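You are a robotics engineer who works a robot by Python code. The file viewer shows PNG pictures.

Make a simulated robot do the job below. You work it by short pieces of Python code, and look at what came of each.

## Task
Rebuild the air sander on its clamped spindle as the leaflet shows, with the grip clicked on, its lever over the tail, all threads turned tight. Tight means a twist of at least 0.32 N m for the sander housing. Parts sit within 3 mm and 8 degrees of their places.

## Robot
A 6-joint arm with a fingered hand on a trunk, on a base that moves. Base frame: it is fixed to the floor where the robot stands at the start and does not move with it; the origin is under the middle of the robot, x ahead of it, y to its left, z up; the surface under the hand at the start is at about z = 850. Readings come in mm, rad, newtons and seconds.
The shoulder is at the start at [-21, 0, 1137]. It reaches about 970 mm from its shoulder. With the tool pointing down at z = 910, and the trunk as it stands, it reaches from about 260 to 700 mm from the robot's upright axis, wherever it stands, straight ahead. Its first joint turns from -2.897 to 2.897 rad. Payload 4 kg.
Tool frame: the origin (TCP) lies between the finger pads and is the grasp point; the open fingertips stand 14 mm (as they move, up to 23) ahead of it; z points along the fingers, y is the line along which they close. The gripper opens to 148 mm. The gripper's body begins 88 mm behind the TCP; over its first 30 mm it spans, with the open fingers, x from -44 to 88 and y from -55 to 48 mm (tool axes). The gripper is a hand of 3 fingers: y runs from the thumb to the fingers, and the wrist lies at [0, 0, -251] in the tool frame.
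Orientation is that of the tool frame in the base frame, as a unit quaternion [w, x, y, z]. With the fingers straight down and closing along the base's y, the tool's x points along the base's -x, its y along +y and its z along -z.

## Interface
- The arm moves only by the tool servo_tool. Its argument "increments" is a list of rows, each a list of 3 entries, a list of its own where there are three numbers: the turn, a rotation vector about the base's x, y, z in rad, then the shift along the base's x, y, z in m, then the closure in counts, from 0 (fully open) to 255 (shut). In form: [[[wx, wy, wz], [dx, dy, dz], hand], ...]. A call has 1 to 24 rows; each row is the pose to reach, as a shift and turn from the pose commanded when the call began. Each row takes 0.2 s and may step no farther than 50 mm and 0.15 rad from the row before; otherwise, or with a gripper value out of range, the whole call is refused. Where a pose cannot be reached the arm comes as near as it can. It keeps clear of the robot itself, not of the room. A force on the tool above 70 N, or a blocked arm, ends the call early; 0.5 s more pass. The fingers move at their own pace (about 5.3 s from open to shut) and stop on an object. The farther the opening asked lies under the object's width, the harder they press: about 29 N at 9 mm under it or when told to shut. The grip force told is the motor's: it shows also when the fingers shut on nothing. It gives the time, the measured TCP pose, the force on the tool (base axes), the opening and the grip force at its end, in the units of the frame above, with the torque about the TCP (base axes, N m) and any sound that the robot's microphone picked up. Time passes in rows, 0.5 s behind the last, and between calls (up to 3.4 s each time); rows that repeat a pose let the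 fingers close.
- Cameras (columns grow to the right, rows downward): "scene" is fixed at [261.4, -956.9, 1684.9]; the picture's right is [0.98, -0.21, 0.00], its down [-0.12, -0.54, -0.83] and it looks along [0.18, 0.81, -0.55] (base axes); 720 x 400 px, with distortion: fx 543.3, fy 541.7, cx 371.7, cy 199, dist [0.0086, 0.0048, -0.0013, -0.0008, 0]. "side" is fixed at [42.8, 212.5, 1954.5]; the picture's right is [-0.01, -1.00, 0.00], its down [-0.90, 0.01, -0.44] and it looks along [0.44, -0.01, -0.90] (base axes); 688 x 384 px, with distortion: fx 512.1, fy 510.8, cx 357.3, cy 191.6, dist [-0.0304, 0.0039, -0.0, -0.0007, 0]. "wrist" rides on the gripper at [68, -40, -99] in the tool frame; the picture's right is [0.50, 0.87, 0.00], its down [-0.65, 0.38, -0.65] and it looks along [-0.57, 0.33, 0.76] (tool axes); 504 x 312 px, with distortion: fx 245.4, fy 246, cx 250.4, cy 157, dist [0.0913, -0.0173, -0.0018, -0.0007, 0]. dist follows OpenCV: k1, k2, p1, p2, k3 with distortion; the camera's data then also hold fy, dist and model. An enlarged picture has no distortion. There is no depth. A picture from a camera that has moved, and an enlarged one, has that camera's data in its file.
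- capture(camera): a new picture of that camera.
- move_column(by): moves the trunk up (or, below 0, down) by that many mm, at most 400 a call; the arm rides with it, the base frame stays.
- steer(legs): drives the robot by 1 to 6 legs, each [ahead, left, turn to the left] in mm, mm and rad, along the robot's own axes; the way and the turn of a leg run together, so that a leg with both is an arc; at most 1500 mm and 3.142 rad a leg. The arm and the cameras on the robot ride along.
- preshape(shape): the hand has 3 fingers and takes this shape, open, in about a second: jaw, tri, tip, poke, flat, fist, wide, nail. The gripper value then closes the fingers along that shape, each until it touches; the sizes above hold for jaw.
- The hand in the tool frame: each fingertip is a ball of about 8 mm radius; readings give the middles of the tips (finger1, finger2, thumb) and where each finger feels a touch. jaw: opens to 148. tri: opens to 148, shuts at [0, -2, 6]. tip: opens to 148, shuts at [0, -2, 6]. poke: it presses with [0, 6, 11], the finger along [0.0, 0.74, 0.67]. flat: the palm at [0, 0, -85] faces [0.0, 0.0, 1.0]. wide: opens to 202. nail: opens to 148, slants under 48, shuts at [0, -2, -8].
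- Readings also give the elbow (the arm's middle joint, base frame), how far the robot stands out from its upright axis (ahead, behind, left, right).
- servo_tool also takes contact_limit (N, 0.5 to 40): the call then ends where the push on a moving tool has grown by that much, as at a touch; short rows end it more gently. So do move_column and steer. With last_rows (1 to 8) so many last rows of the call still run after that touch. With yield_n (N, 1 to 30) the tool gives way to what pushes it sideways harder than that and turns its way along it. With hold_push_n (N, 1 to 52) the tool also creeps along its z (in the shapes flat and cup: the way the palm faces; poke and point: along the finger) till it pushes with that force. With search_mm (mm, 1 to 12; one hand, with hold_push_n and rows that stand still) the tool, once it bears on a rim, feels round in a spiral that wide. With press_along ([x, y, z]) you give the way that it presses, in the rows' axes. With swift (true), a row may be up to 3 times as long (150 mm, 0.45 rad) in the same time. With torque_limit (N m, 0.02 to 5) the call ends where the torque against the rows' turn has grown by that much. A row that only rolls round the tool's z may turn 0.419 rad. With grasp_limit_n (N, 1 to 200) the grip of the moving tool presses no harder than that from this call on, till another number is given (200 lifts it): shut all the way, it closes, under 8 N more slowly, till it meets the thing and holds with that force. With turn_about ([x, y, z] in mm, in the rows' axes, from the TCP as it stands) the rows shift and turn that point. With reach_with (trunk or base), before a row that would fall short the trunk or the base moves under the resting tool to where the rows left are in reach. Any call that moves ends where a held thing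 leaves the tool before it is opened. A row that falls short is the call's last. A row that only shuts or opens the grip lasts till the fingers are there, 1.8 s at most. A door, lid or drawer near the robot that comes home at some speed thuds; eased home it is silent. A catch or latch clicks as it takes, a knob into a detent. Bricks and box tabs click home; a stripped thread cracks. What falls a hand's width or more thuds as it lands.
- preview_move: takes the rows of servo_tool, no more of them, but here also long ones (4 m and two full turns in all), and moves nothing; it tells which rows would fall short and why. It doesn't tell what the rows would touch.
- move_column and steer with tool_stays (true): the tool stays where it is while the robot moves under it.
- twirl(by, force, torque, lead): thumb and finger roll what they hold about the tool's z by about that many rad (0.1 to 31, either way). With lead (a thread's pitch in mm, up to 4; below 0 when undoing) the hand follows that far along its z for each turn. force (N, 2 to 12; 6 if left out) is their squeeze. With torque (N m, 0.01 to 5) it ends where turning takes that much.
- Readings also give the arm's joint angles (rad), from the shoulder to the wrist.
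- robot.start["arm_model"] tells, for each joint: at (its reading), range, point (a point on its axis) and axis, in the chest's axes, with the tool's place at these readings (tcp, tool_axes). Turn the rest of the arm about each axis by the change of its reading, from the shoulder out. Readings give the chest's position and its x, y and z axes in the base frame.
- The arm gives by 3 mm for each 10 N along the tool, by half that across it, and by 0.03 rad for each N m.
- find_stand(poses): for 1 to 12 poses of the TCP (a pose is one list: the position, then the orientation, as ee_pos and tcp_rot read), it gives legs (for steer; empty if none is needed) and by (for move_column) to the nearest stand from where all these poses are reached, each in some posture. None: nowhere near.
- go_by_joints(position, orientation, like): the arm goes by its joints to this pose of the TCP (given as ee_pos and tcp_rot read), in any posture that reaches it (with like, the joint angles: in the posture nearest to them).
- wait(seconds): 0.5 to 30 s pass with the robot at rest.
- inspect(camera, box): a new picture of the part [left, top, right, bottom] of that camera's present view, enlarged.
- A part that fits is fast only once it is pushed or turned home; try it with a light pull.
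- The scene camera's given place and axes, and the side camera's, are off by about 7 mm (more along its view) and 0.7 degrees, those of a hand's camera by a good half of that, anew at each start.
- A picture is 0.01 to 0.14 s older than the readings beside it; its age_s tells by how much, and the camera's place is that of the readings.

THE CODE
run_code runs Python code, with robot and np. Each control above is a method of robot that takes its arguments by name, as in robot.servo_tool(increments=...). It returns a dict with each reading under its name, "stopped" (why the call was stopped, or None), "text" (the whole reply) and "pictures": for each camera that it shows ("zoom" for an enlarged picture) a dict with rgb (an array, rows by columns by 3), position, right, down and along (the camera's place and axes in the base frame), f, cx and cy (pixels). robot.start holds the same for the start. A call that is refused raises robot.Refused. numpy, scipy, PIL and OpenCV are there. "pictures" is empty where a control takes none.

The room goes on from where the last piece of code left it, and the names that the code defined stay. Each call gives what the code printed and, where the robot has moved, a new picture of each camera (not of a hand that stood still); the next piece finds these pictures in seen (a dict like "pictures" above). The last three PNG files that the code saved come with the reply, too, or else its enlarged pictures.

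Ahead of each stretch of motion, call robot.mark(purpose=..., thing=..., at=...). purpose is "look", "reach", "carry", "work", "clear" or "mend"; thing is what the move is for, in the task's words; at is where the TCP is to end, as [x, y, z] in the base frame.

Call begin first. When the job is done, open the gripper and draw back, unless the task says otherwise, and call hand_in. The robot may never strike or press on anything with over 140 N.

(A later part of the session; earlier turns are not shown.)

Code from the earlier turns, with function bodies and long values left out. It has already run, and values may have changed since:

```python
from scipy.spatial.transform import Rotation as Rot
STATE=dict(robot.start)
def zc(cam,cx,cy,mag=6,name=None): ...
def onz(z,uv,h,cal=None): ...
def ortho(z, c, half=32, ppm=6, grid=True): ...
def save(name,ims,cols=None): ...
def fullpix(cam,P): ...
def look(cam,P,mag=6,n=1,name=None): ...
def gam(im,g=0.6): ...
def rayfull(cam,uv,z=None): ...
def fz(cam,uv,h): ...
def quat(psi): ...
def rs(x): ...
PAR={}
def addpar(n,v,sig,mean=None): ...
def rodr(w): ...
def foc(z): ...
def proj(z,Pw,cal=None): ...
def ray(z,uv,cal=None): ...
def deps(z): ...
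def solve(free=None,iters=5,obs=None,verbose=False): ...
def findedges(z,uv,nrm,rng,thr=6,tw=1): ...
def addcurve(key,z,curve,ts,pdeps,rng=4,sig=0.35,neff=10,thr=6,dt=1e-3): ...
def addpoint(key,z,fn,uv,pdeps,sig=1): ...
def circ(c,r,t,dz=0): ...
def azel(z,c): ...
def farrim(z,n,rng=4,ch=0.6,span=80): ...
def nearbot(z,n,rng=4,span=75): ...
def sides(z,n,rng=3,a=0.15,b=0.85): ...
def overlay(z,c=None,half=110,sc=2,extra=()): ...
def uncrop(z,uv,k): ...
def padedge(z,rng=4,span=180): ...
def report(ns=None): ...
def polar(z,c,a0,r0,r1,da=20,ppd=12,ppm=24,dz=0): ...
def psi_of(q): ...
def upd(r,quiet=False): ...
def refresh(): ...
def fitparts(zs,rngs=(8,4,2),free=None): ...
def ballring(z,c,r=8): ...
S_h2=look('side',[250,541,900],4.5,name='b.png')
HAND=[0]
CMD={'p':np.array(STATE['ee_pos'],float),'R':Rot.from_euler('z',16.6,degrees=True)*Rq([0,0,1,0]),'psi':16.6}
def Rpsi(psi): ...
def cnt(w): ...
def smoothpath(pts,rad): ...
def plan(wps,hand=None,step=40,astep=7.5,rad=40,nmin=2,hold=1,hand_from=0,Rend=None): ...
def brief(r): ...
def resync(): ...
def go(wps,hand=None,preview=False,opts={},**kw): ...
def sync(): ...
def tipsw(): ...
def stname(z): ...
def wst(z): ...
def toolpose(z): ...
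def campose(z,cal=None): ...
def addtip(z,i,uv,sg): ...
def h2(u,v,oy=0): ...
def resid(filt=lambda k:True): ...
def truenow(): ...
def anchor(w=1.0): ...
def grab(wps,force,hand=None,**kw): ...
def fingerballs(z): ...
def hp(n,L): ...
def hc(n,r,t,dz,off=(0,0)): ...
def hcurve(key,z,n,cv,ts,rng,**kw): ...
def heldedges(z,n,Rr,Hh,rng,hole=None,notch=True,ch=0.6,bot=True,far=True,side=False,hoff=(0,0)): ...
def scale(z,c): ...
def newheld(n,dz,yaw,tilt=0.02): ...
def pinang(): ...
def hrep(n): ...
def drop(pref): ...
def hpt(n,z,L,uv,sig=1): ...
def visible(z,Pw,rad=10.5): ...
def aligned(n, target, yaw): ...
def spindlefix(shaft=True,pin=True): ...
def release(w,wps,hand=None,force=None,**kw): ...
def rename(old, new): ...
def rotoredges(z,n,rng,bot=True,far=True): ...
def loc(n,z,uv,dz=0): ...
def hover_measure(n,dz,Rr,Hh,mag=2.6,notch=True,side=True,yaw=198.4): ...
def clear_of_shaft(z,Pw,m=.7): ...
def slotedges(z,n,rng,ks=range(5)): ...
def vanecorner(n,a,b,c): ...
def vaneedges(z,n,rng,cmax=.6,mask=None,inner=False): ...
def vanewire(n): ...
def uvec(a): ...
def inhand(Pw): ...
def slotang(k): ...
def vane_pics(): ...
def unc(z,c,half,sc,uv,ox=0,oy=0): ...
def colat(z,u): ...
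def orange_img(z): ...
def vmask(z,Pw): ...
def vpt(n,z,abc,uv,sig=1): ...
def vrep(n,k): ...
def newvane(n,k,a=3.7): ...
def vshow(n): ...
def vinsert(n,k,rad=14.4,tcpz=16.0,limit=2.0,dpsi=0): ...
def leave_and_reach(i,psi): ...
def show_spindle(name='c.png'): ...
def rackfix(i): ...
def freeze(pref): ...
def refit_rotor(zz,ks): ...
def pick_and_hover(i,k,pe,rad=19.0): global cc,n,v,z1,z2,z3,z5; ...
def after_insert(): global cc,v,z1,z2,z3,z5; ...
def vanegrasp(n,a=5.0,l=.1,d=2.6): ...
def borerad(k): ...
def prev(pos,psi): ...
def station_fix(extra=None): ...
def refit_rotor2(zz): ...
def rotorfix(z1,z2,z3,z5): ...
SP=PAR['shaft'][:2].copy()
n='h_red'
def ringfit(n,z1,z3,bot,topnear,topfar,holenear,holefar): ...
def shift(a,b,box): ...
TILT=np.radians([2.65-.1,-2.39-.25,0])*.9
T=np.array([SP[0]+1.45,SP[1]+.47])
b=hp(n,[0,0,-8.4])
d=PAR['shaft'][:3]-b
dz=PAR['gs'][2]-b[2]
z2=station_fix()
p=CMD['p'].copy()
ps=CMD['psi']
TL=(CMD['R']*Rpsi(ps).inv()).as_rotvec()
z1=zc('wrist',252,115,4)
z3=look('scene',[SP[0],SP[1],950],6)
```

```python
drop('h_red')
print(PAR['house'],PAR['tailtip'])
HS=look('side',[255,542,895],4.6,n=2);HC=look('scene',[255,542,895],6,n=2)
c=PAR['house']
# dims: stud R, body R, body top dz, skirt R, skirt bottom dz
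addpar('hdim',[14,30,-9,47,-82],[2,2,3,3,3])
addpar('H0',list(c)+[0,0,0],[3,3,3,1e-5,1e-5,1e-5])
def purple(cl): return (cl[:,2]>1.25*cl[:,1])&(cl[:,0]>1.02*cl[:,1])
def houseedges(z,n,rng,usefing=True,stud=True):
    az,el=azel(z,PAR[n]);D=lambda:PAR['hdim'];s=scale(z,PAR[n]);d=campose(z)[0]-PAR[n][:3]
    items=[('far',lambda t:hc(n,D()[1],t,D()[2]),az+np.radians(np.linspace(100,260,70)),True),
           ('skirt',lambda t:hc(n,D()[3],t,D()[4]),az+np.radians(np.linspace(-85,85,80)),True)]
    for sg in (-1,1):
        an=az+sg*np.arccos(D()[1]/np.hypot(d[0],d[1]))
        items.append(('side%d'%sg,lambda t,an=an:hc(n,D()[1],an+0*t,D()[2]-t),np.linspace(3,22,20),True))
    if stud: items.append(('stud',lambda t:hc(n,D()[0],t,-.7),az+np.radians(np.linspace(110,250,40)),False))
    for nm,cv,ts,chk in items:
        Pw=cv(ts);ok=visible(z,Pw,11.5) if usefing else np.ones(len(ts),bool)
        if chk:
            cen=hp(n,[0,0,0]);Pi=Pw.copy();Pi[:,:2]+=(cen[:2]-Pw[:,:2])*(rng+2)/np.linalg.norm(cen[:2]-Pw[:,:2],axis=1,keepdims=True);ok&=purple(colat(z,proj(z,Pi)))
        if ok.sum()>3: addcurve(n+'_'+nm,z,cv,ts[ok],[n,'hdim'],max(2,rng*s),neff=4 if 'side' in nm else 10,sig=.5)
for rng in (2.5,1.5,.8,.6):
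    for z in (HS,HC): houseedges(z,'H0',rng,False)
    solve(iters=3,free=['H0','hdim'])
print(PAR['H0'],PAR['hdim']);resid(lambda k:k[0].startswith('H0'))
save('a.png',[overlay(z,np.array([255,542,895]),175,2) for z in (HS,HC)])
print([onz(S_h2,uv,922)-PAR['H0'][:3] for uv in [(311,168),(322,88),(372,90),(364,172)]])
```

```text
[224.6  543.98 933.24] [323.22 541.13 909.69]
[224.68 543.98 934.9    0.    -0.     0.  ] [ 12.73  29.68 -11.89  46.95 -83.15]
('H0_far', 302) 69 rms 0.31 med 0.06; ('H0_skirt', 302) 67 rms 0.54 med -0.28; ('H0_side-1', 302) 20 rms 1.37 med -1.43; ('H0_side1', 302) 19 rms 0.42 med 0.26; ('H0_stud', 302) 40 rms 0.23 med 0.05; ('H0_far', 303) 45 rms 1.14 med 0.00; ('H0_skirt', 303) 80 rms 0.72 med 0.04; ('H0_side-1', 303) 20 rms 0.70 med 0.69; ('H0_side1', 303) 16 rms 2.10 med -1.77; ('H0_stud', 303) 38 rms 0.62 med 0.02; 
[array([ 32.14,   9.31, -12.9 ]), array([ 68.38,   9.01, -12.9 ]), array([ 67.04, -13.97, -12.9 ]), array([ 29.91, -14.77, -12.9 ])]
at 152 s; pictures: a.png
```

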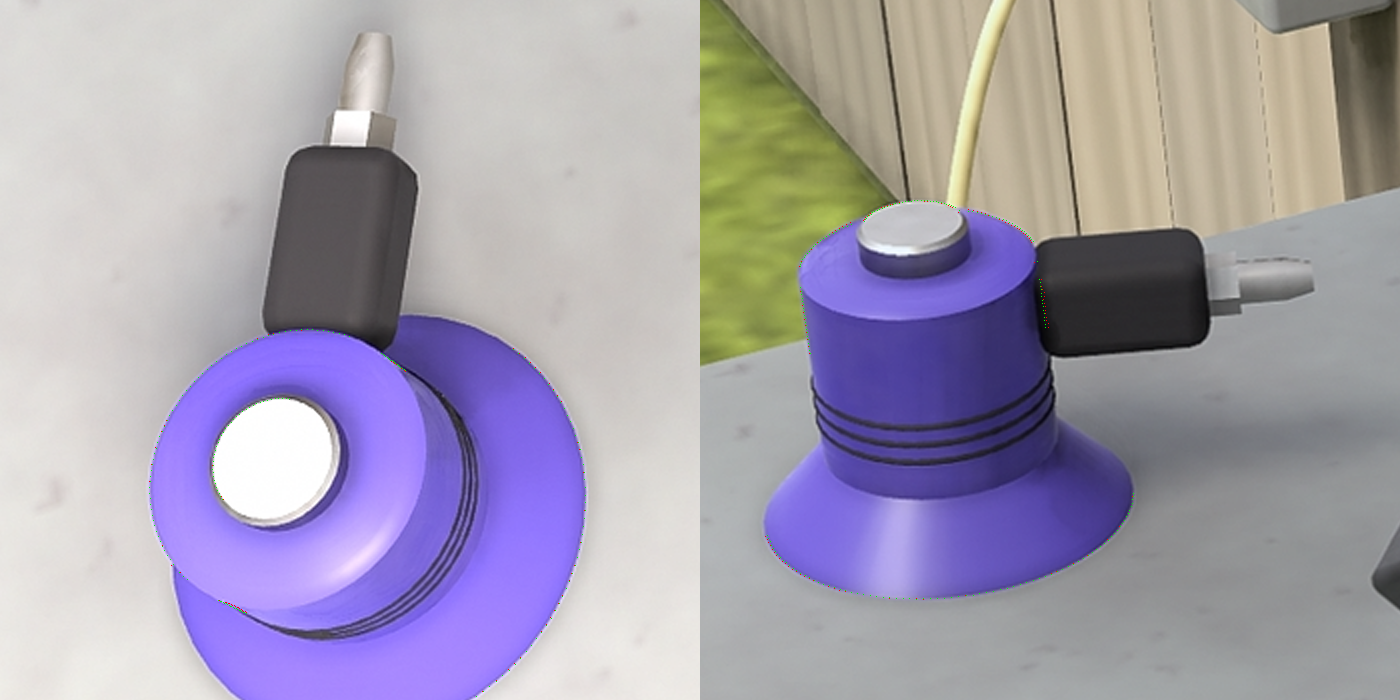

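```python
p=CMD['p'].copy();ps=CMD['psi']
robot.mark(purpose='clear',thing='bearing (red)',at=[float(p[0]),float(p[1]),985])
r=release(36,[[p[0],p[1],985,ps]],step=20,hold=0)
c=PAR['H0'][:3]
robot.mark(purpose='reach',thing='sander housing',at=[float(c[0]),float(c[1]),917])
wp=[[350,320,1015,0],[c[0]+5,c[1]-10,1000,41],[c[0],c[1],975,41],[c[0],c[1],955,41]]
go(wp,cnt(80),rad=[80,40,10],step=38,preview=True)
r=go(wp,cnt(80),rad=[80,40,10],step=38)
refresh()
z1=look('wrist',c-[0,0,35],1.8);z3=look('scene',c-[0,0,25],6);z5=look('side',c-[0,0,25],5)
for rng in (2.5,1.5,.8,.5):
    houseedges(z1,'H0',rng);solve(iters=2,free=[wst(z1)])
solve(iters=2,free=[wst(z1),'H0','hdim'])
print('true-cmd',truenow()[0]-CMD['p'],PAR['H0'],PAR['hdim']);resid(lambda k:k[1]==z1['id'])
save('a.png',overlay(z1));zz=show_spindle()
```

```text
t 153.4 ee [417.4, 91.4, 986.0] psi -40.86 tilt [-0.4  -0.09] ee-cmd [ 0.57 -0.81  1.  ] F [-0.9, 0.2, 0.3] T [-0.02, 0.01, 0.01] w 35.1 ff 0.0 stopped None
    fingertips: [[21.5, 13.6, 6.4], [-22.2, 13.3, 6.8], [-0.2, -25.6, 5.4]] | joint angles: [-0.098, 0.187, 0.0, 2.161, -0.017, 0.667, -0.457] | joints allow a turn about the tool's z of: [3.491, -2.443]
17 every row is in reach
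fingertips at the last pose, as now bent (base frame): [[200.0, 540.0, 949.0], [233.0, 569.0, 949.0], [242.0, 525.0, 949.0]]
t 157.0 ee [224.4, 545.2, 952.8] psi 41.11 tilt [0. 0.] ee-cmd [-0.28  1.22 -2.2 ] F [1.0, -0.1, -0.2] T [-0.02, -0.02, 0.03] w 79.7 ff 0.0 stopped None
    fingertips: [[42.7, 23.5, 6.1], [-41.0, 23.0, 5.6], [-0.3, -48.0, 5.7]] | joint angles: [-1.012, 0.801, 0.0, 1.248, -0.12, 1.031, -0.927] | joints allow a turn about the tool's z of: [3.84, -2.094]
true-cmd [-0.04 -0.94 -0.38] [224.72 544.09 934.92   0.     0.     0.  ] [ 12.64  29.61 -12.    47.04 -83.16]
('H0_far', 307) 70 rms 0.31 med -0.20; ('H0_skirt', 307) 51 rms 0.34 med 0.06; ('H0_side-1', 307) 14 rms 1.74 med -0.49; ('H0_side1', 307) 20 rms 0.61 med 0.47; ('H0_stud', 307) 40 rms 0.28 med 0.07;
at 157 s; pictures: scene, wrist, side, a.png, c.png
```

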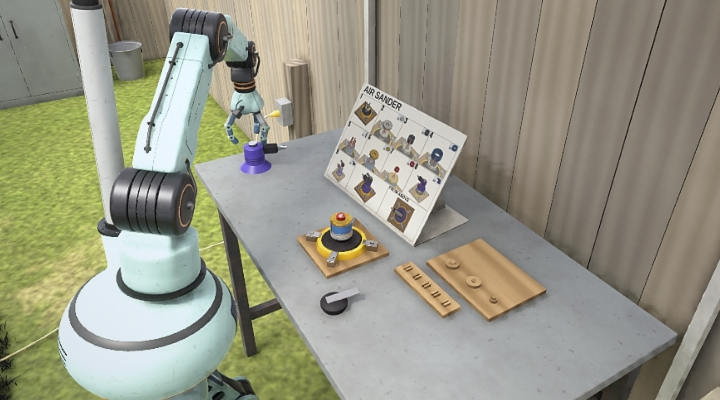

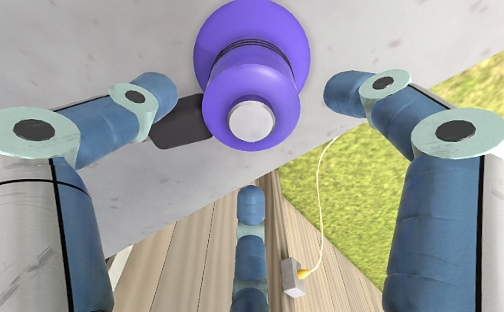

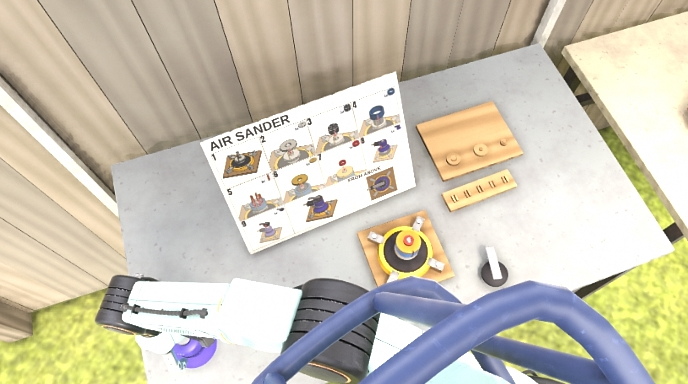

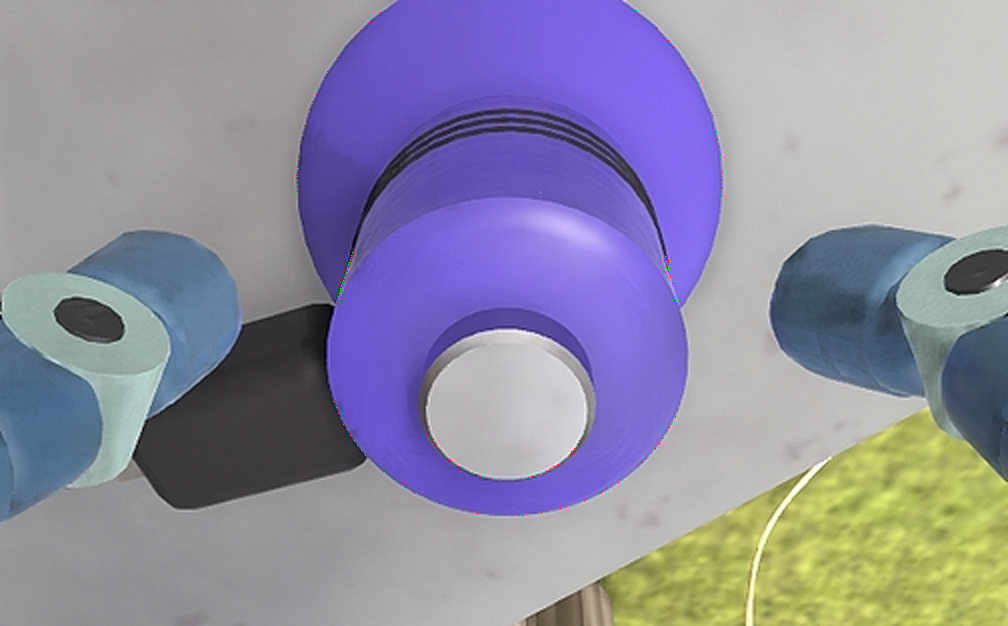

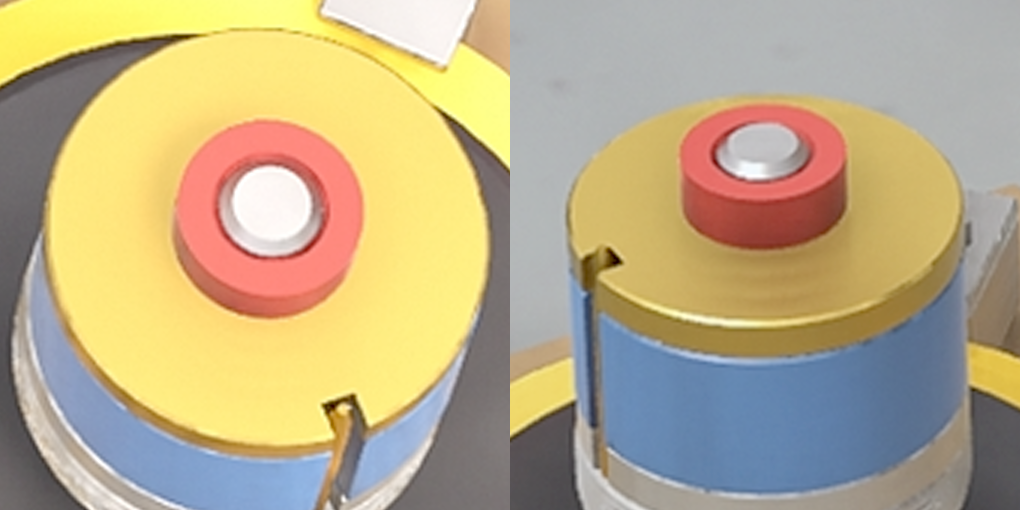

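```python
anchor(.8);c=PAR['H0'][:3].copy()
r=grab([[c[0],c[1],917,41]],24,cnt(70),step=13)
assert r['grip_width']>50 and r['finger_force']>15
robot.mark(purpose='carry',thing='sander housing onto the spindle',at=[float(SP[0]),float(SP[1]),955])
p=CMD['p'].copy()
wp=[[p[0],p[1],965,41],[330,330,1050,70],[SP[0],SP[1],1050,97],[SP[0],SP[1],1018,97]]
go(wp,rad=[40,80,25],step=32,preview=True)
r=go(wp,rad=[40,80,25],step=32,hold=2)
refresh()
n='H1';newheld(n,17.9,0,.03)
z1=zc('wrist',252,120,1.3);z3=look('scene',[SP[0],SP[1],965],5.5);z5=look('side',[SP[0],SP[1],950],6)
for rng in (2.5,1.5,.8,.5):
    houseedges(z1,n,rng);solve(iters=2,free=[n])
for rng in (2.5,1.5,.8,.5):
    houseedges(z3,n,rng);houseedges(z5,n,rng,stud=False);solve(iters=2,free=[n,wst(z1)])
hrep(n);resid(lambda k:k[0].startswith(n))
save('a.png',overlay(z1));save('b.png',[overlay(z3,np.array([SP[0],SP[1],965]),180,2),overlay(z5,np.array([SP[0],SP[1],950]),180,2)])
```

```text
t 159.5 ee [225.7, 544.5, 918.2] psi 40.96 tilt [0. 0.] ee-cmd [0.98 0.41 1.2 ] F [-0.9, -0.9, 0.8] T [0.0, 0.04, -0.01] w 54.1 ff 24.5 stopped None
    mean force: [0.1, 0.14, -0.04] | fingertips: [[30.3, 16.9, 4.5], [-31.3, 17.3, 5.5], [-0.4, -33.2, 4.9]] | touch: [[25.6, 15.1, 5.2], [-27.1, 15.1, 5.0], [-0.1, -28.5, 5.0]] | joint angles: [-1.005, 0.852, 0.0, 1.262, -0.124, 0.965, -0.925] | joints allow a turn about the tool's z of: [3.84, -2.094]
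21 every row is in reach
fingertips at the last pose, as now bent (base frame): [[403.0, 61.0, 1014.0], [395.0, 122.0, 1014.0], [449.0, 97.0, 1014.0]]
t 164.0 ee [416.3, 92.1, 1017.4] psi 96.65 tilt [0.24 0.09] ee-cmd [ 0.82  0.19 -0.6 ] F [-0.3, 0.8, -2.3] T [0.01, 0.01, -0.02] w 54.2 ff 23.6 stopped None
    mean force: [0.28, -0.07, -2.19] | fingertips: [[30.4, 18.1, 4.7], [-31.1, 18.0, 5.0], [0.5, -31.5, 5.5]] | touch: [[25.8, 16.0, 4.4], [-26.3, 15.8, 4.8], [-0.3, -27.2, 5.1]] | joint angles: [-0.099, 0.127, 0.0, 2.126, -0.017, 0.775, -2.859] | joints allow a turn about the tool's z of: [5.76, 0.0]
H1 centre [ 413.81   92.32 1034.25] tilt(rotvec deg) [-0.18  0.19] yaw 0.0 sd [0.1  0.26 0.12] [0.2  0.11 5.73] 
  rel TCP [-1.83 -0.04 17.05] rel shaft [-1.68  0.41 83.79] pin ang 198.41 true TCP [ 415.63   92.36 1017.2 ] true-cmd [ 0.15  0.45 -0.8 ] tool tilt [-0.07  0.36 -0.35]
('H1_far', 315) 51 rms 0.64 med -0.30; ('H1_skirt', 315) 80 rms 0.57 med 0.08; ('H1_stud', 315) 15 rms 0.45 med 0.33; ('H1_far', 316) 17 rms 0.70 med 0.36; ('H1_skirt', 316) 80 rms 1.03 med 0.69; ('H1_side-1', 316) 18 rms 0.23 med -0.17; ('H1_side1', 316) 4 rms 0.28 med -0.29; ('H1_stud', 316) 17 rms 1.31 med 0.13; ('H1_skirt', 317) 73 rms 0.71 med 0.61;
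at 164 s; pictures: scene, wrist, side, a.png, b.png
```

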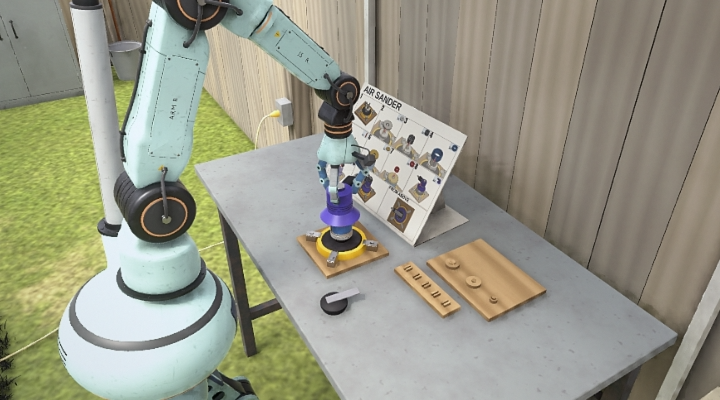

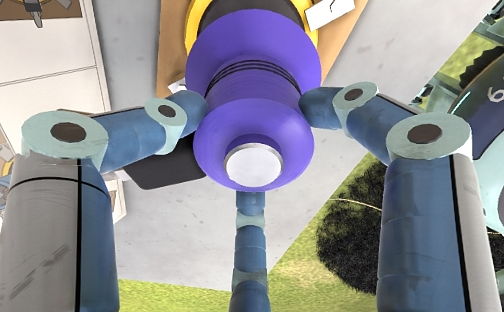

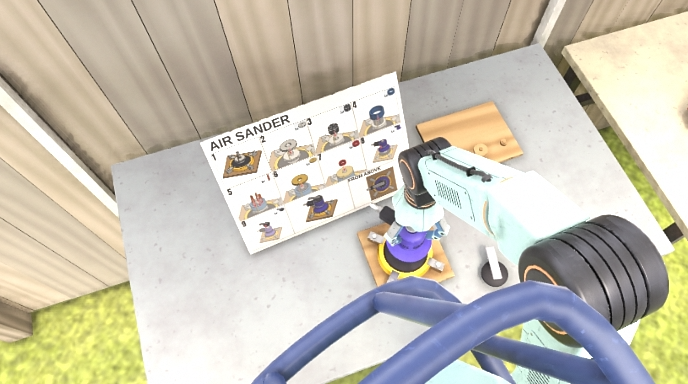

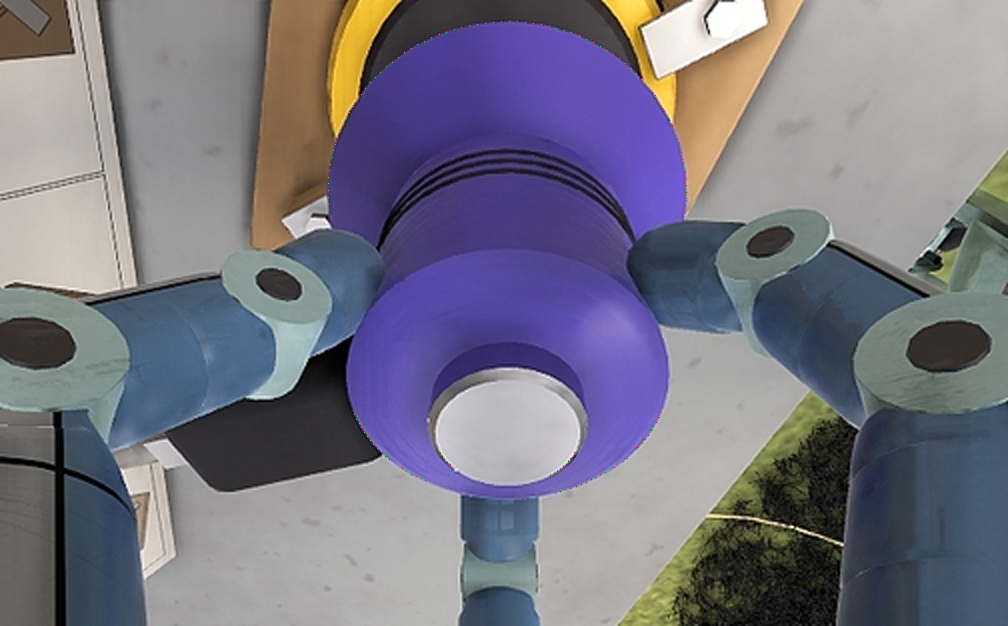

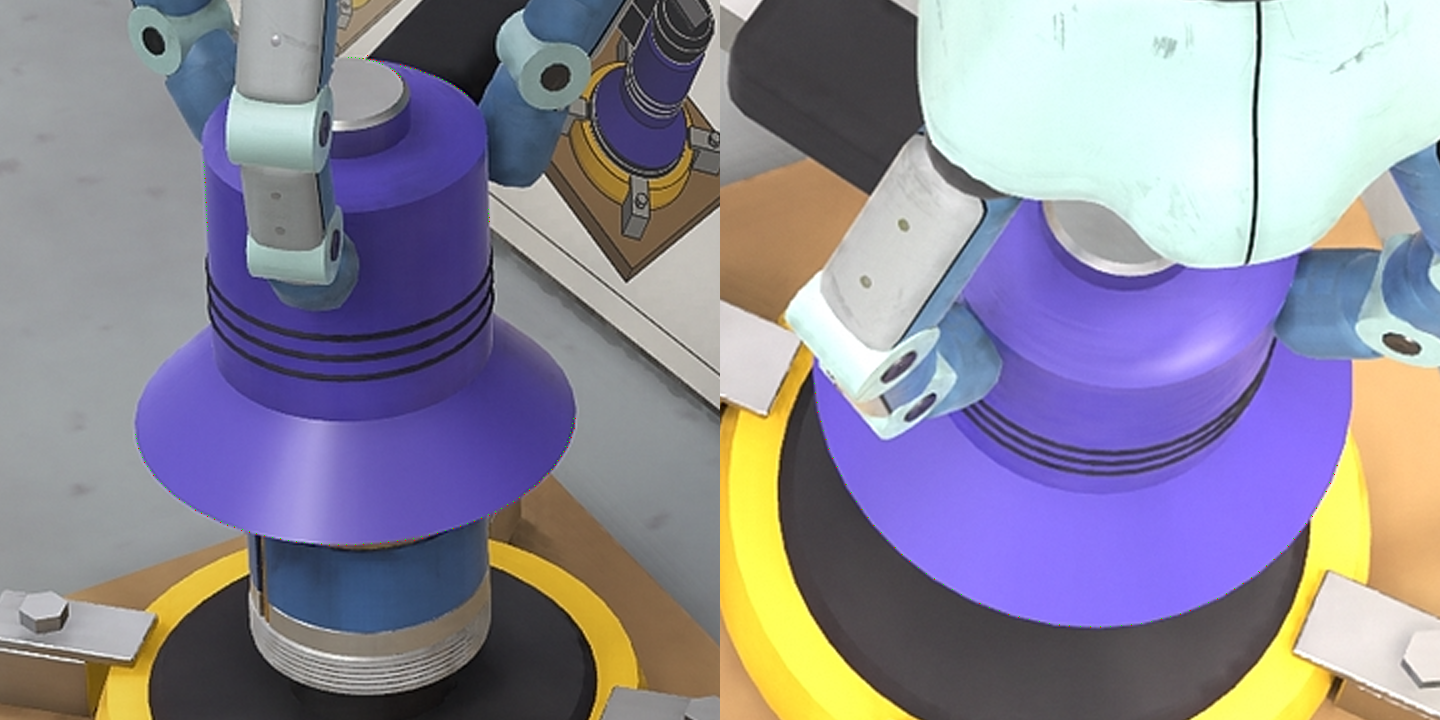

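```python
z2=zc('wrist',252,45,2.6)
for rng in (6,3,2): padedge(z2,rng,120);solve(iters=2,free=[n,wst(z1)])
hrep(n)
b=hp(n,[0,0,-55]);d=PAR['shaft'][:3]+[0,-.15,0]-b;print(d);assert np.linalg.norm(d[:2])<3
p0,R0=truenow();HL=(PAR[n][:3]-p0)@R0
p=CMD['p'].copy();ps=CMD['psi']
r=go([[p[0]+d[0],p[1]+d[1],p[2]-7,ps],[p[0]+d[0],p[1]+d[1],p[2]-70,ps]],step=4.5,rad=2,opts=dict(contact_limit=6),hold=1)
refresh()
def housefit(n,dz=17.05):
    global z1,z2,z3,z5
    newheld(n,dz,0,.03)
    z1=zc('wrist',252,120,1.3);z2=zc('wrist',252,45,2.4);z3=look('scene',[SP[0],SP[1],925],6);z5=look('side',[SP[0],SP[1],915],6)
    for rng in (2.5,1.5,.8,.5):
        houseedges(z1,n,rng);solve(iters=2,free=[n])
    for rng in (2.5,1.5,.8,.5):
        houseedges(z3,n,rng);houseedges(z5,n,rng,stud=False);solve(iters=2,free=[n,wst(z1)])
    hrep(n);print('skirt bottom z',PAR[n][2]+PAR['hdim'][4])
    save('b.png',[overlay(z3,np.array([SP[0],SP[1],925]),180,2),overlay(z5,np.array([SP[0],SP[1],915]),180,2)])
housefit('H2')
```

```text
H1 centre [ 413.73   92.59 1034.15] tilt(rotvec deg) [-0.44  0.01] yaw 0.0 sd [0.09 0.25 0.12] [0.18 0.1  5.73] 
  rel TCP [-2.02  0.24 16.84] rel shaft [-1.75  0.68 83.69] pin ang 198.41 true TCP [ 415.76   92.35 1017.3 ] true-cmd [ 0.27  0.44 -0.7 ] tool tilt [-0.2   0.18 -0.36]
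[  1.76  -0.42 -28.69]
t 167.9 ee [418.4, 91.4, 957.2] psi 96.65 tilt [0.24 0.09] ee-cmd [0. 0. 0.] F [-0.6, -2.4, -0.7] T [0.02, 0.04, -0.02] w 54.2 ff 24.2 stopped stopped in row 17: the force on the tool changed by as much as was asked; the commanded pose now lies on the row's line, as far along as the tool got
    fingertips: [[30.4, 18.1, 4.7], [-31.1, 18.0, 5.0], [0.5, -31.5, 5.5]] | touch: [[25.9, 17.0, 5.8], [-27.4, 16.3, 4.6], [0.5, -27.6, 5.5]] | joint angles: [-0.094, 0.253, 0.0, 2.169, -0.021, 0.606, -2.859] | joints allow a turn about the tool's z of: [5.76, -0.175] | stopped in row 17: the force on the tool changed by as much as was asked; the commanded pose now lies on the row's line, as far along as the tool got
H2 centre [415.54  91.86 973.97] tilt(rotvec deg) [0.04 0.11] yaw 0.0 sd [0.09 0.26 0.13] [0.2  0.1  5.73] 
  rel TCP [-2.22 -0.18 17.01] rel shaft [ 0.05 -0.05 23.51] pin ang 198.41 true TCP [417.76  92.04 956.96] true-cmd [-0.64  0.64 -0.24] tool tilt [-0.06  0.33 -0.  ]
skirt bottom z 890.8117573898389
at 168 s; pictures: scene, wrist, side, b.png
```

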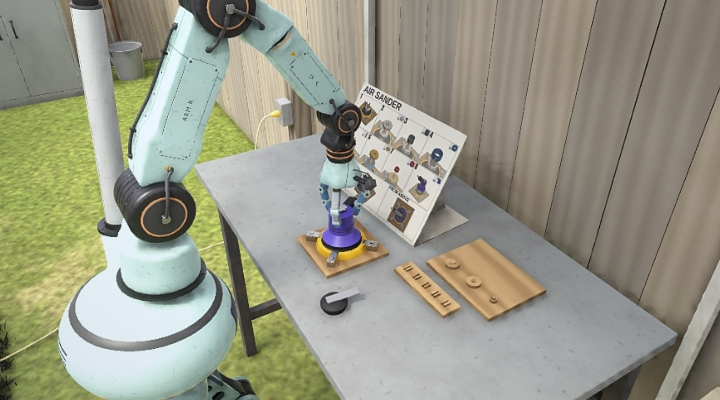

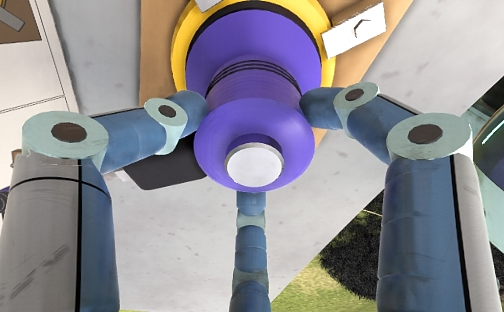

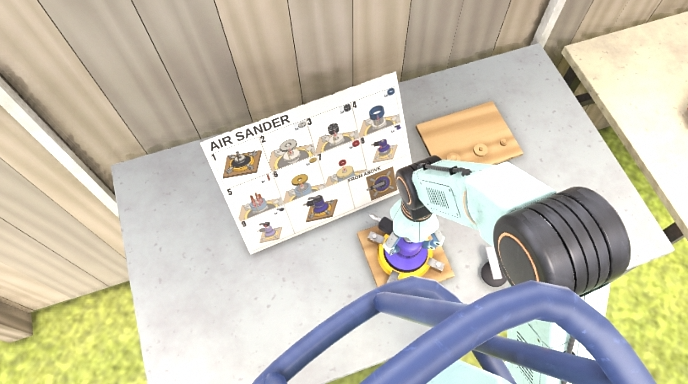

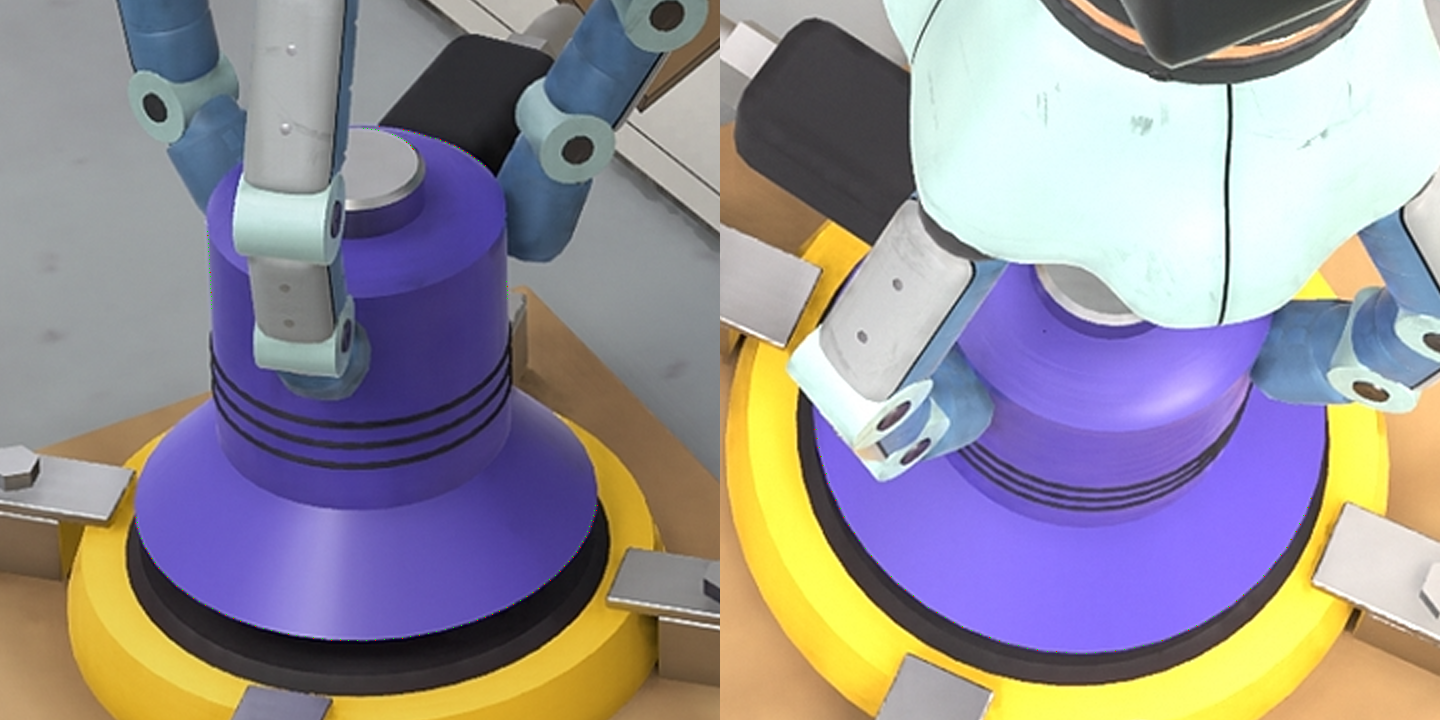

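```python
CMD['p']=np.array([p[0]+d[0]+.4,p[1]+d[1]+.5,957.0]);CMD['psi']=96.7;CMD['R']=Rpsi(96.7)
robot.mark(purpose='work',thing='sander housing: screw it on tight',at=[float(SP[0]),float(SP[1]),953])
def screw(deg,step=.14,push=3,tl=.3,grip=None,shift=(0,0),hold=0,ease=True):
    m=int(np.ceil(np.radians(deg)/step));off=np.r_[SP-CMD['p'][:2],0]-np.r_[shift,0]
    rows=[]
    for i in range(1,m+1):
        a=-np.radians(deg)*i/m;dp=off-rodr([0,0,a])@off+np.r_[shift,0]*min(1,i/3)
        rows.append([[0,0,float(a)],[float(x) for x in dp/1000],255])
    rows+=[rows[-1]]*hold
    kw=dict(torque_limit=tl)
    if push: kw['hold_push_n']=push
    if grip: kw['grasp_limit_n']=grip
    ps0=CMD['psi'];m0=psi_of(STATE['tcp_rot'])[0];j0=STATE['joint angles'][-1]
    r=upd(robot.servo_tool(increments=rows,**kw),True)
    a=-np.radians(deg) if not r['stopped'] else -(STATE['joint angles'][-1]-j0)
    CMD['p']=CMD['p']+off-rodr([0,0,a])@off+np.r_[shift,0];CMD['psi']=ps0+np.degrees(a);CMD['R']=Rot.from_rotvec([0,0,a])*CMD['R']
    if push: CMD['p'][2]=STATE['ee_pos'][2]-.3*r['force'][2]
    brief(r);return r
r=screw(160,grip=13,shift=(0,-.25))
refresh();drop('H1');drop('H2');housefit('H3')
```

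```text
t 172.5 ee [413.7, 92.3, 957.3] psi -63.03 tilt [-0.1   0.06] ee-cmd [0.3  0.98 0.  ] F [0.2, 0.2, 0.0] T [0.0, 0.03, 0.07] w 54.1 ff 13.0 stopped None
    fingertips: [[30.4, 19.0, 4.9], [-31.1, 18.0, 5.0], [-0.4, -32.8, 6.4]] | touch: [[25.8, 16.3, 5.2], [-25.9, 16.2, 5.2], [0.9, -27.4, 5.5]] | joint angles: [-0.098, 0.243, 0.0, 2.189, -0.019, 0.592, -0.07] | joints allow a turn about the tool's z of: [2.967, -2.967]
H3 centre [415.69  91.99 973.17] tilt(rotvec deg) [0.   0.26] yaw 0.0 sd [0.11 0.23 0.12] [0.17 0.11 5.73] 
  rel TCP [ 2.03  0.45 16.46] rel shaft [ 0.21  0.09 22.71] pin ang 198.41 true TCP [413.66  91.54 956.71] true-cmd [ 0.26  0.22 -0.59] tool tilt [-0.06 -0.12  0.27]
skirt bottom z 890.0127244292488
at 172 s; pictures: scene, wrist, side, b.png
```

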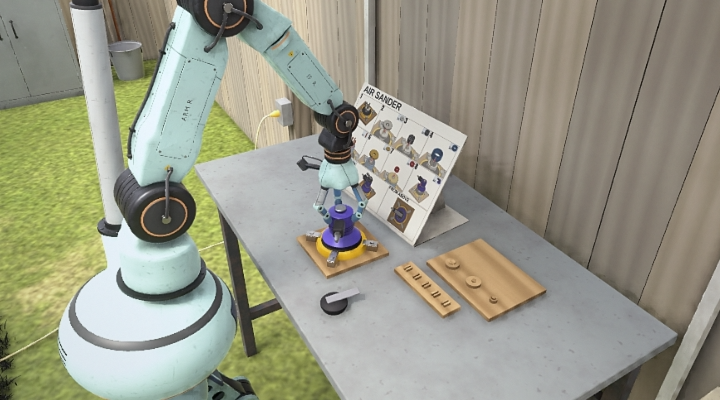

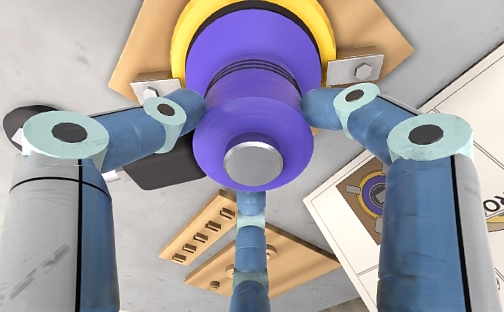

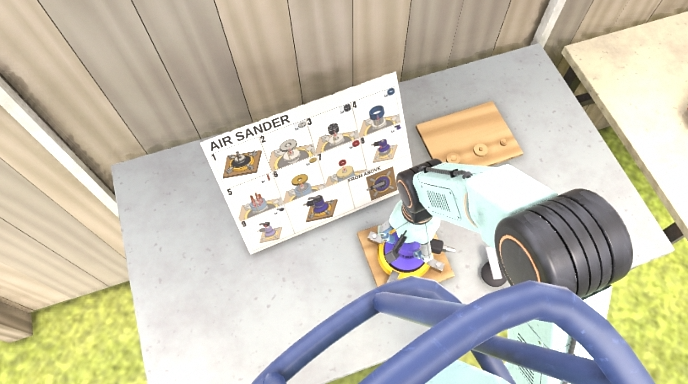

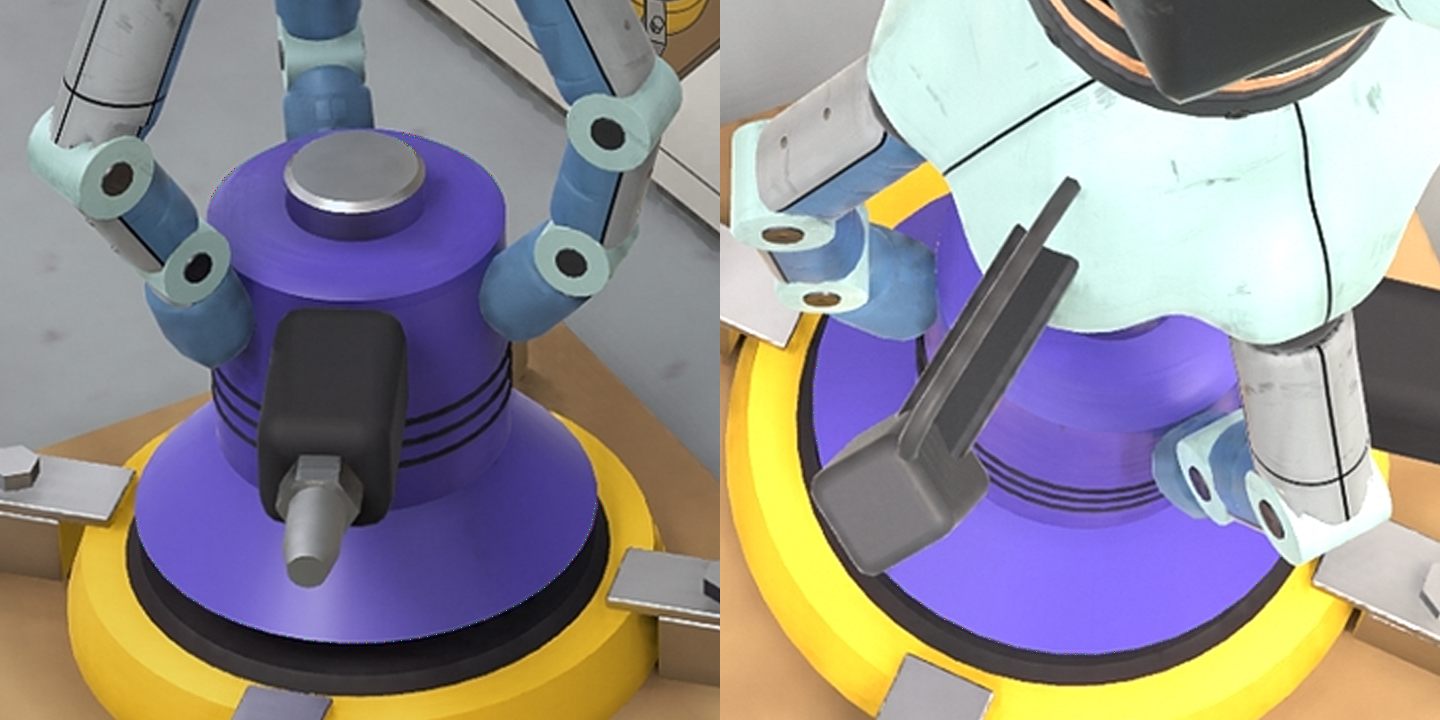

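```python
r=screw(164,grip=13)
refresh();drop('H3');housefit('H4',16.5)
```

```text
t 177.1 ee [417.1, 93.4, 956.0] psi 132.71 tilt [-0.24 -0.27] ee-cmd [-0.23  0.36  0.12] F [1.3, -1.5, 0.4] T [-0.02, -0.02, 0.07] w 54.1 ff 13.1 stopped None
    fingertips: [[30.6, 18.4, 4.6], [-31.6, 18.7, 4.7], [-0.4, -32.8, 6.4]] | touch: [[25.6, 16.1, 5.4], [-26.0, 16.9, 4.7], [0.5, -27.8, 6.2]] | joint angles: [-0.096, 0.25, 0.0, 2.178, -0.017, 0.59, 2.794] | joints allow a turn about the tool's z of: [0.175, -5.76]
H4 centre [415.38  91.81 972.74] tilt(rotvec deg) [0.05 0.04] yaw 0.0 sd [0.12 0.09 0.08] [0.1  0.13 5.73] 
  rel TCP [-1.31 -1.44 16.8 ] rel shaft [-0.11 -0.09 22.28] pin ang 198.41 true TCP [416.69  93.26 955.94] true-cmd [-0.64  0.21  0.06] tool tilt [ 0.28 -0.17  0.01]
skirt bottom z 889.5828937874983
at 177 s; pictures: scene, wrist, side, b.png
```

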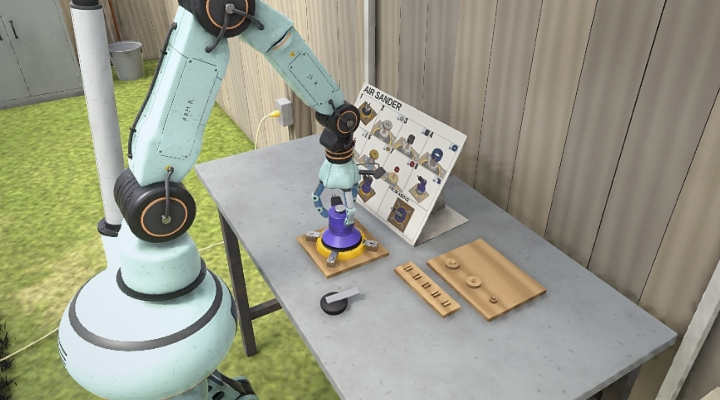

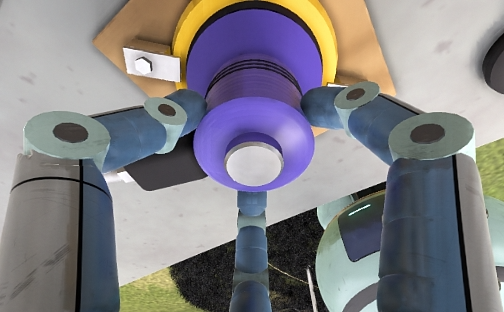

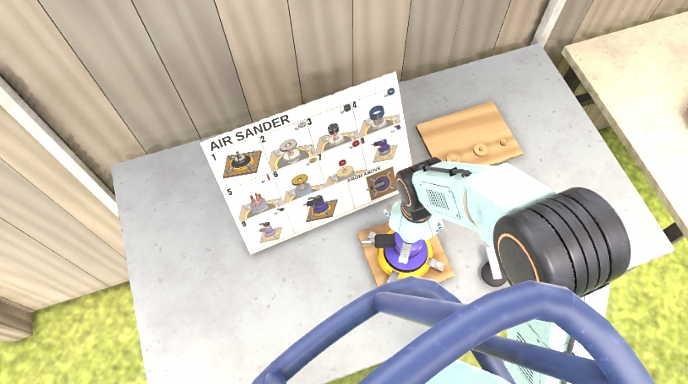

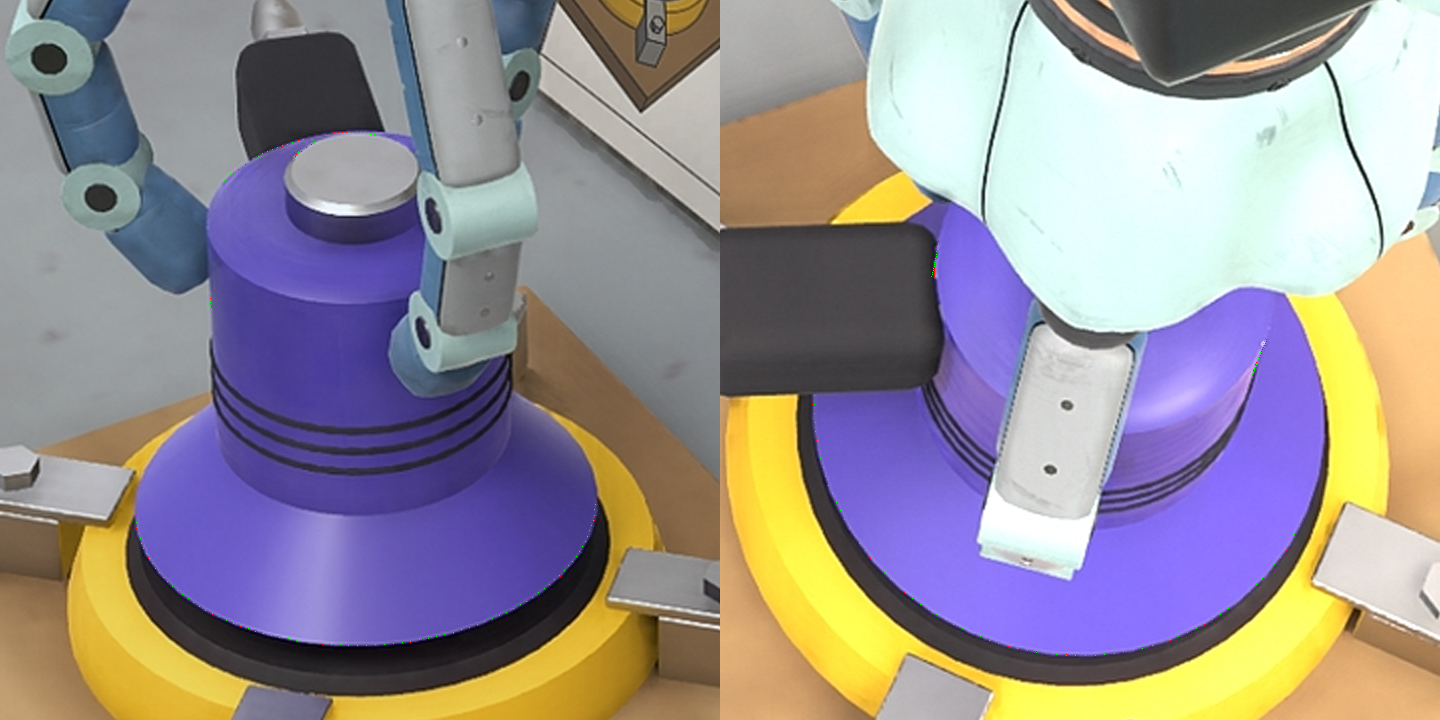

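```python
def regrip(psi_new,ztcp,grip=13):
    p=CMD['p'].copy();ps=CMD['psi'];tot=np.radians(psi_new-ps);o=cnt(74)
    tgt=np.array([SP[0]+.3,SP[1]-.2,ztcp]);d=(tgt-p)/1000;up=0.027
    rows=[[[0,0,0],[0,0,0],o],[[0,0,0],[d[0]*.3,d[1]*.3,.010],o],[[0,0,.04],[d[0]*.7,d[1]*.7,.022],o],[[0,0,.16],[d[0],d[1],up],o]]
    m=int(np.ceil((tot-.32)/.36))
    for i in range(1,m+1): rows.append([[0,0,.16+(tot-.32)*i/m],[d[0],d[1],up],o])
    rows+=[[[0,0,tot-.03],[d[0],d[1],.024],o],[[0,0,tot],[d[0],d[1],.014],o],[[0,0,tot],[d[0],d[1],d[2]+.004],o],[[0,0,tot],list(d),o],[[0,0,tot],list(d),255]]
    rows=[[[float(x) for x in a],[float(x) for x in b],int(h)] for a,b,h in rows]
    t=robot.preview_move(increments=rows)['text'];print(len(rows),t.split('\n')[0]);assert t.startswith('every row')
    r=upd(robot.servo_tool(increments=rows,grasp_limit_n=grip),True);HAND[0]=255
    CMD.update(p=tgt,psi=psi_new,R=Rot.from_rotvec([0,0,tot])*CMD['R'])
    if r['stopped']: resync()
    brief(r);return r
r=regrip(101.5,956.0)
refresh();drop('H4');housefit('H5',16.7)
```

```text
Traceback (most recent call last):
  File "code80", line 15, in <module>
    r=regrip(101.5,956.0)
  File "code80", line 10, in regrip
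    t=robot.preview_move(increments=rows)['text'];print(len(rows),t.split('\n')[0]);assert t.startswith('every row')
      ~~~~~~~~~~~~~~~~~~^^^^^^^^^^^^^^^^^
Refused: the rows must be a list of 1 to 24 entries
at 177 s; pictures: none, as the robot has not moved
```

```python
def regrip(psi_new,ztcp,grip=13):
    p=CMD['p'].copy();ps=CMD['psi'];tot=np.radians(psi_new-ps);o=cnt(74)
    tgt=np.array([SP[0]+.3,SP[1]-.2,ztcp]);d=(tgt-p)/1000;up=0.027
    rows=[[[0,0,0],[0,0,0],o],[[0,0,0],[d[0]*.3,d[1]*.3,.010],o],[[0,0,.04],[d[0]*.7,d[1]*.7,.022],o],[[0,0,.16],[d[0],d[1],up],o]]
    m=int(np.ceil((tot-.32)/.38))
    for i in range(1,m+1): rows.append([[0,0,.16+(tot-.32)*i/m],[d[0],d[1],up],o])
    rows+=[[[0,0,tot-.03],[d[0],d[1],.024],o],[[0,0,tot],[d[0],d[1],.014],o],[[0,0,tot],[d[0],d[1],d[2]+.004],o],[[0,0,tot],list(d),o],[[0,0,tot],list(d),255]]
    rows=[[[float(x) for x in a],[float(x) for x in b],int(h)] for a,b,h in rows]
    t=robot.preview_move(increments=rows)['text'];print(len(rows),t.split('\n')[0]);assert t.startswith('every row')
    r=upd(robot.servo_tool(increments=rows,grasp_limit_n=grip),True);HAND[0]=255
    CMD.update(p=tgt,psi=psi_new,R=Rot.from_rotvec([0,0,tot])*CMD['R'])
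    if r['stopped']: resync()
    brief(r);return r
r=regrip(101.5,956.0)
refresh();drop('H4');housefit('H5',16.7)
```

```text
24 every row is in reach
t 184.3 ee [415.6, 92.9, 954.5] psi 101.45 tilt [ 0.09 -0.07] ee-cmd [-0.18  1.19 -1.5 ] F [0.2, -0.1, 0.1] T [0.01, -0.01, -0.02] w 55.2 ff 12.9 stopped None
    fingertips: [[29.9, 18.0, 5.0], [-29.8, 16.5, 5.3], [0.4, -33.9, 6.0]] | touch: [[25.4, 15.0, 4.9], [-25.2, 15.2, 4.7], [0.0, -28.7, 6.6]] | joint angles: [-0.096, 0.251, 0.0, 2.182, -0.017, 0.59, -2.944] | joints allow a turn about the tool's z of: [5.934, 0.0]
H5 centre [415.52  92.18 972.51] tilt(rotvec deg) [-0.21  0.08] yaw 0.0 sd [0.09 0.25 0.12] [0.19 0.1  5.73] 
  rel TCP [-0.01 -0.47 18.25] rel shaft [ 0.04  0.27 22.05] pin ang 198.41 true TCP [415.54  92.65 954.26] true-cmd [-0.25  0.94 -1.74] tool tilt [ 0.06  0.16 -0.06]
skirt bottom z 889.353517119166
at 184 s; pictures: scene, wrist, side, b.png
```

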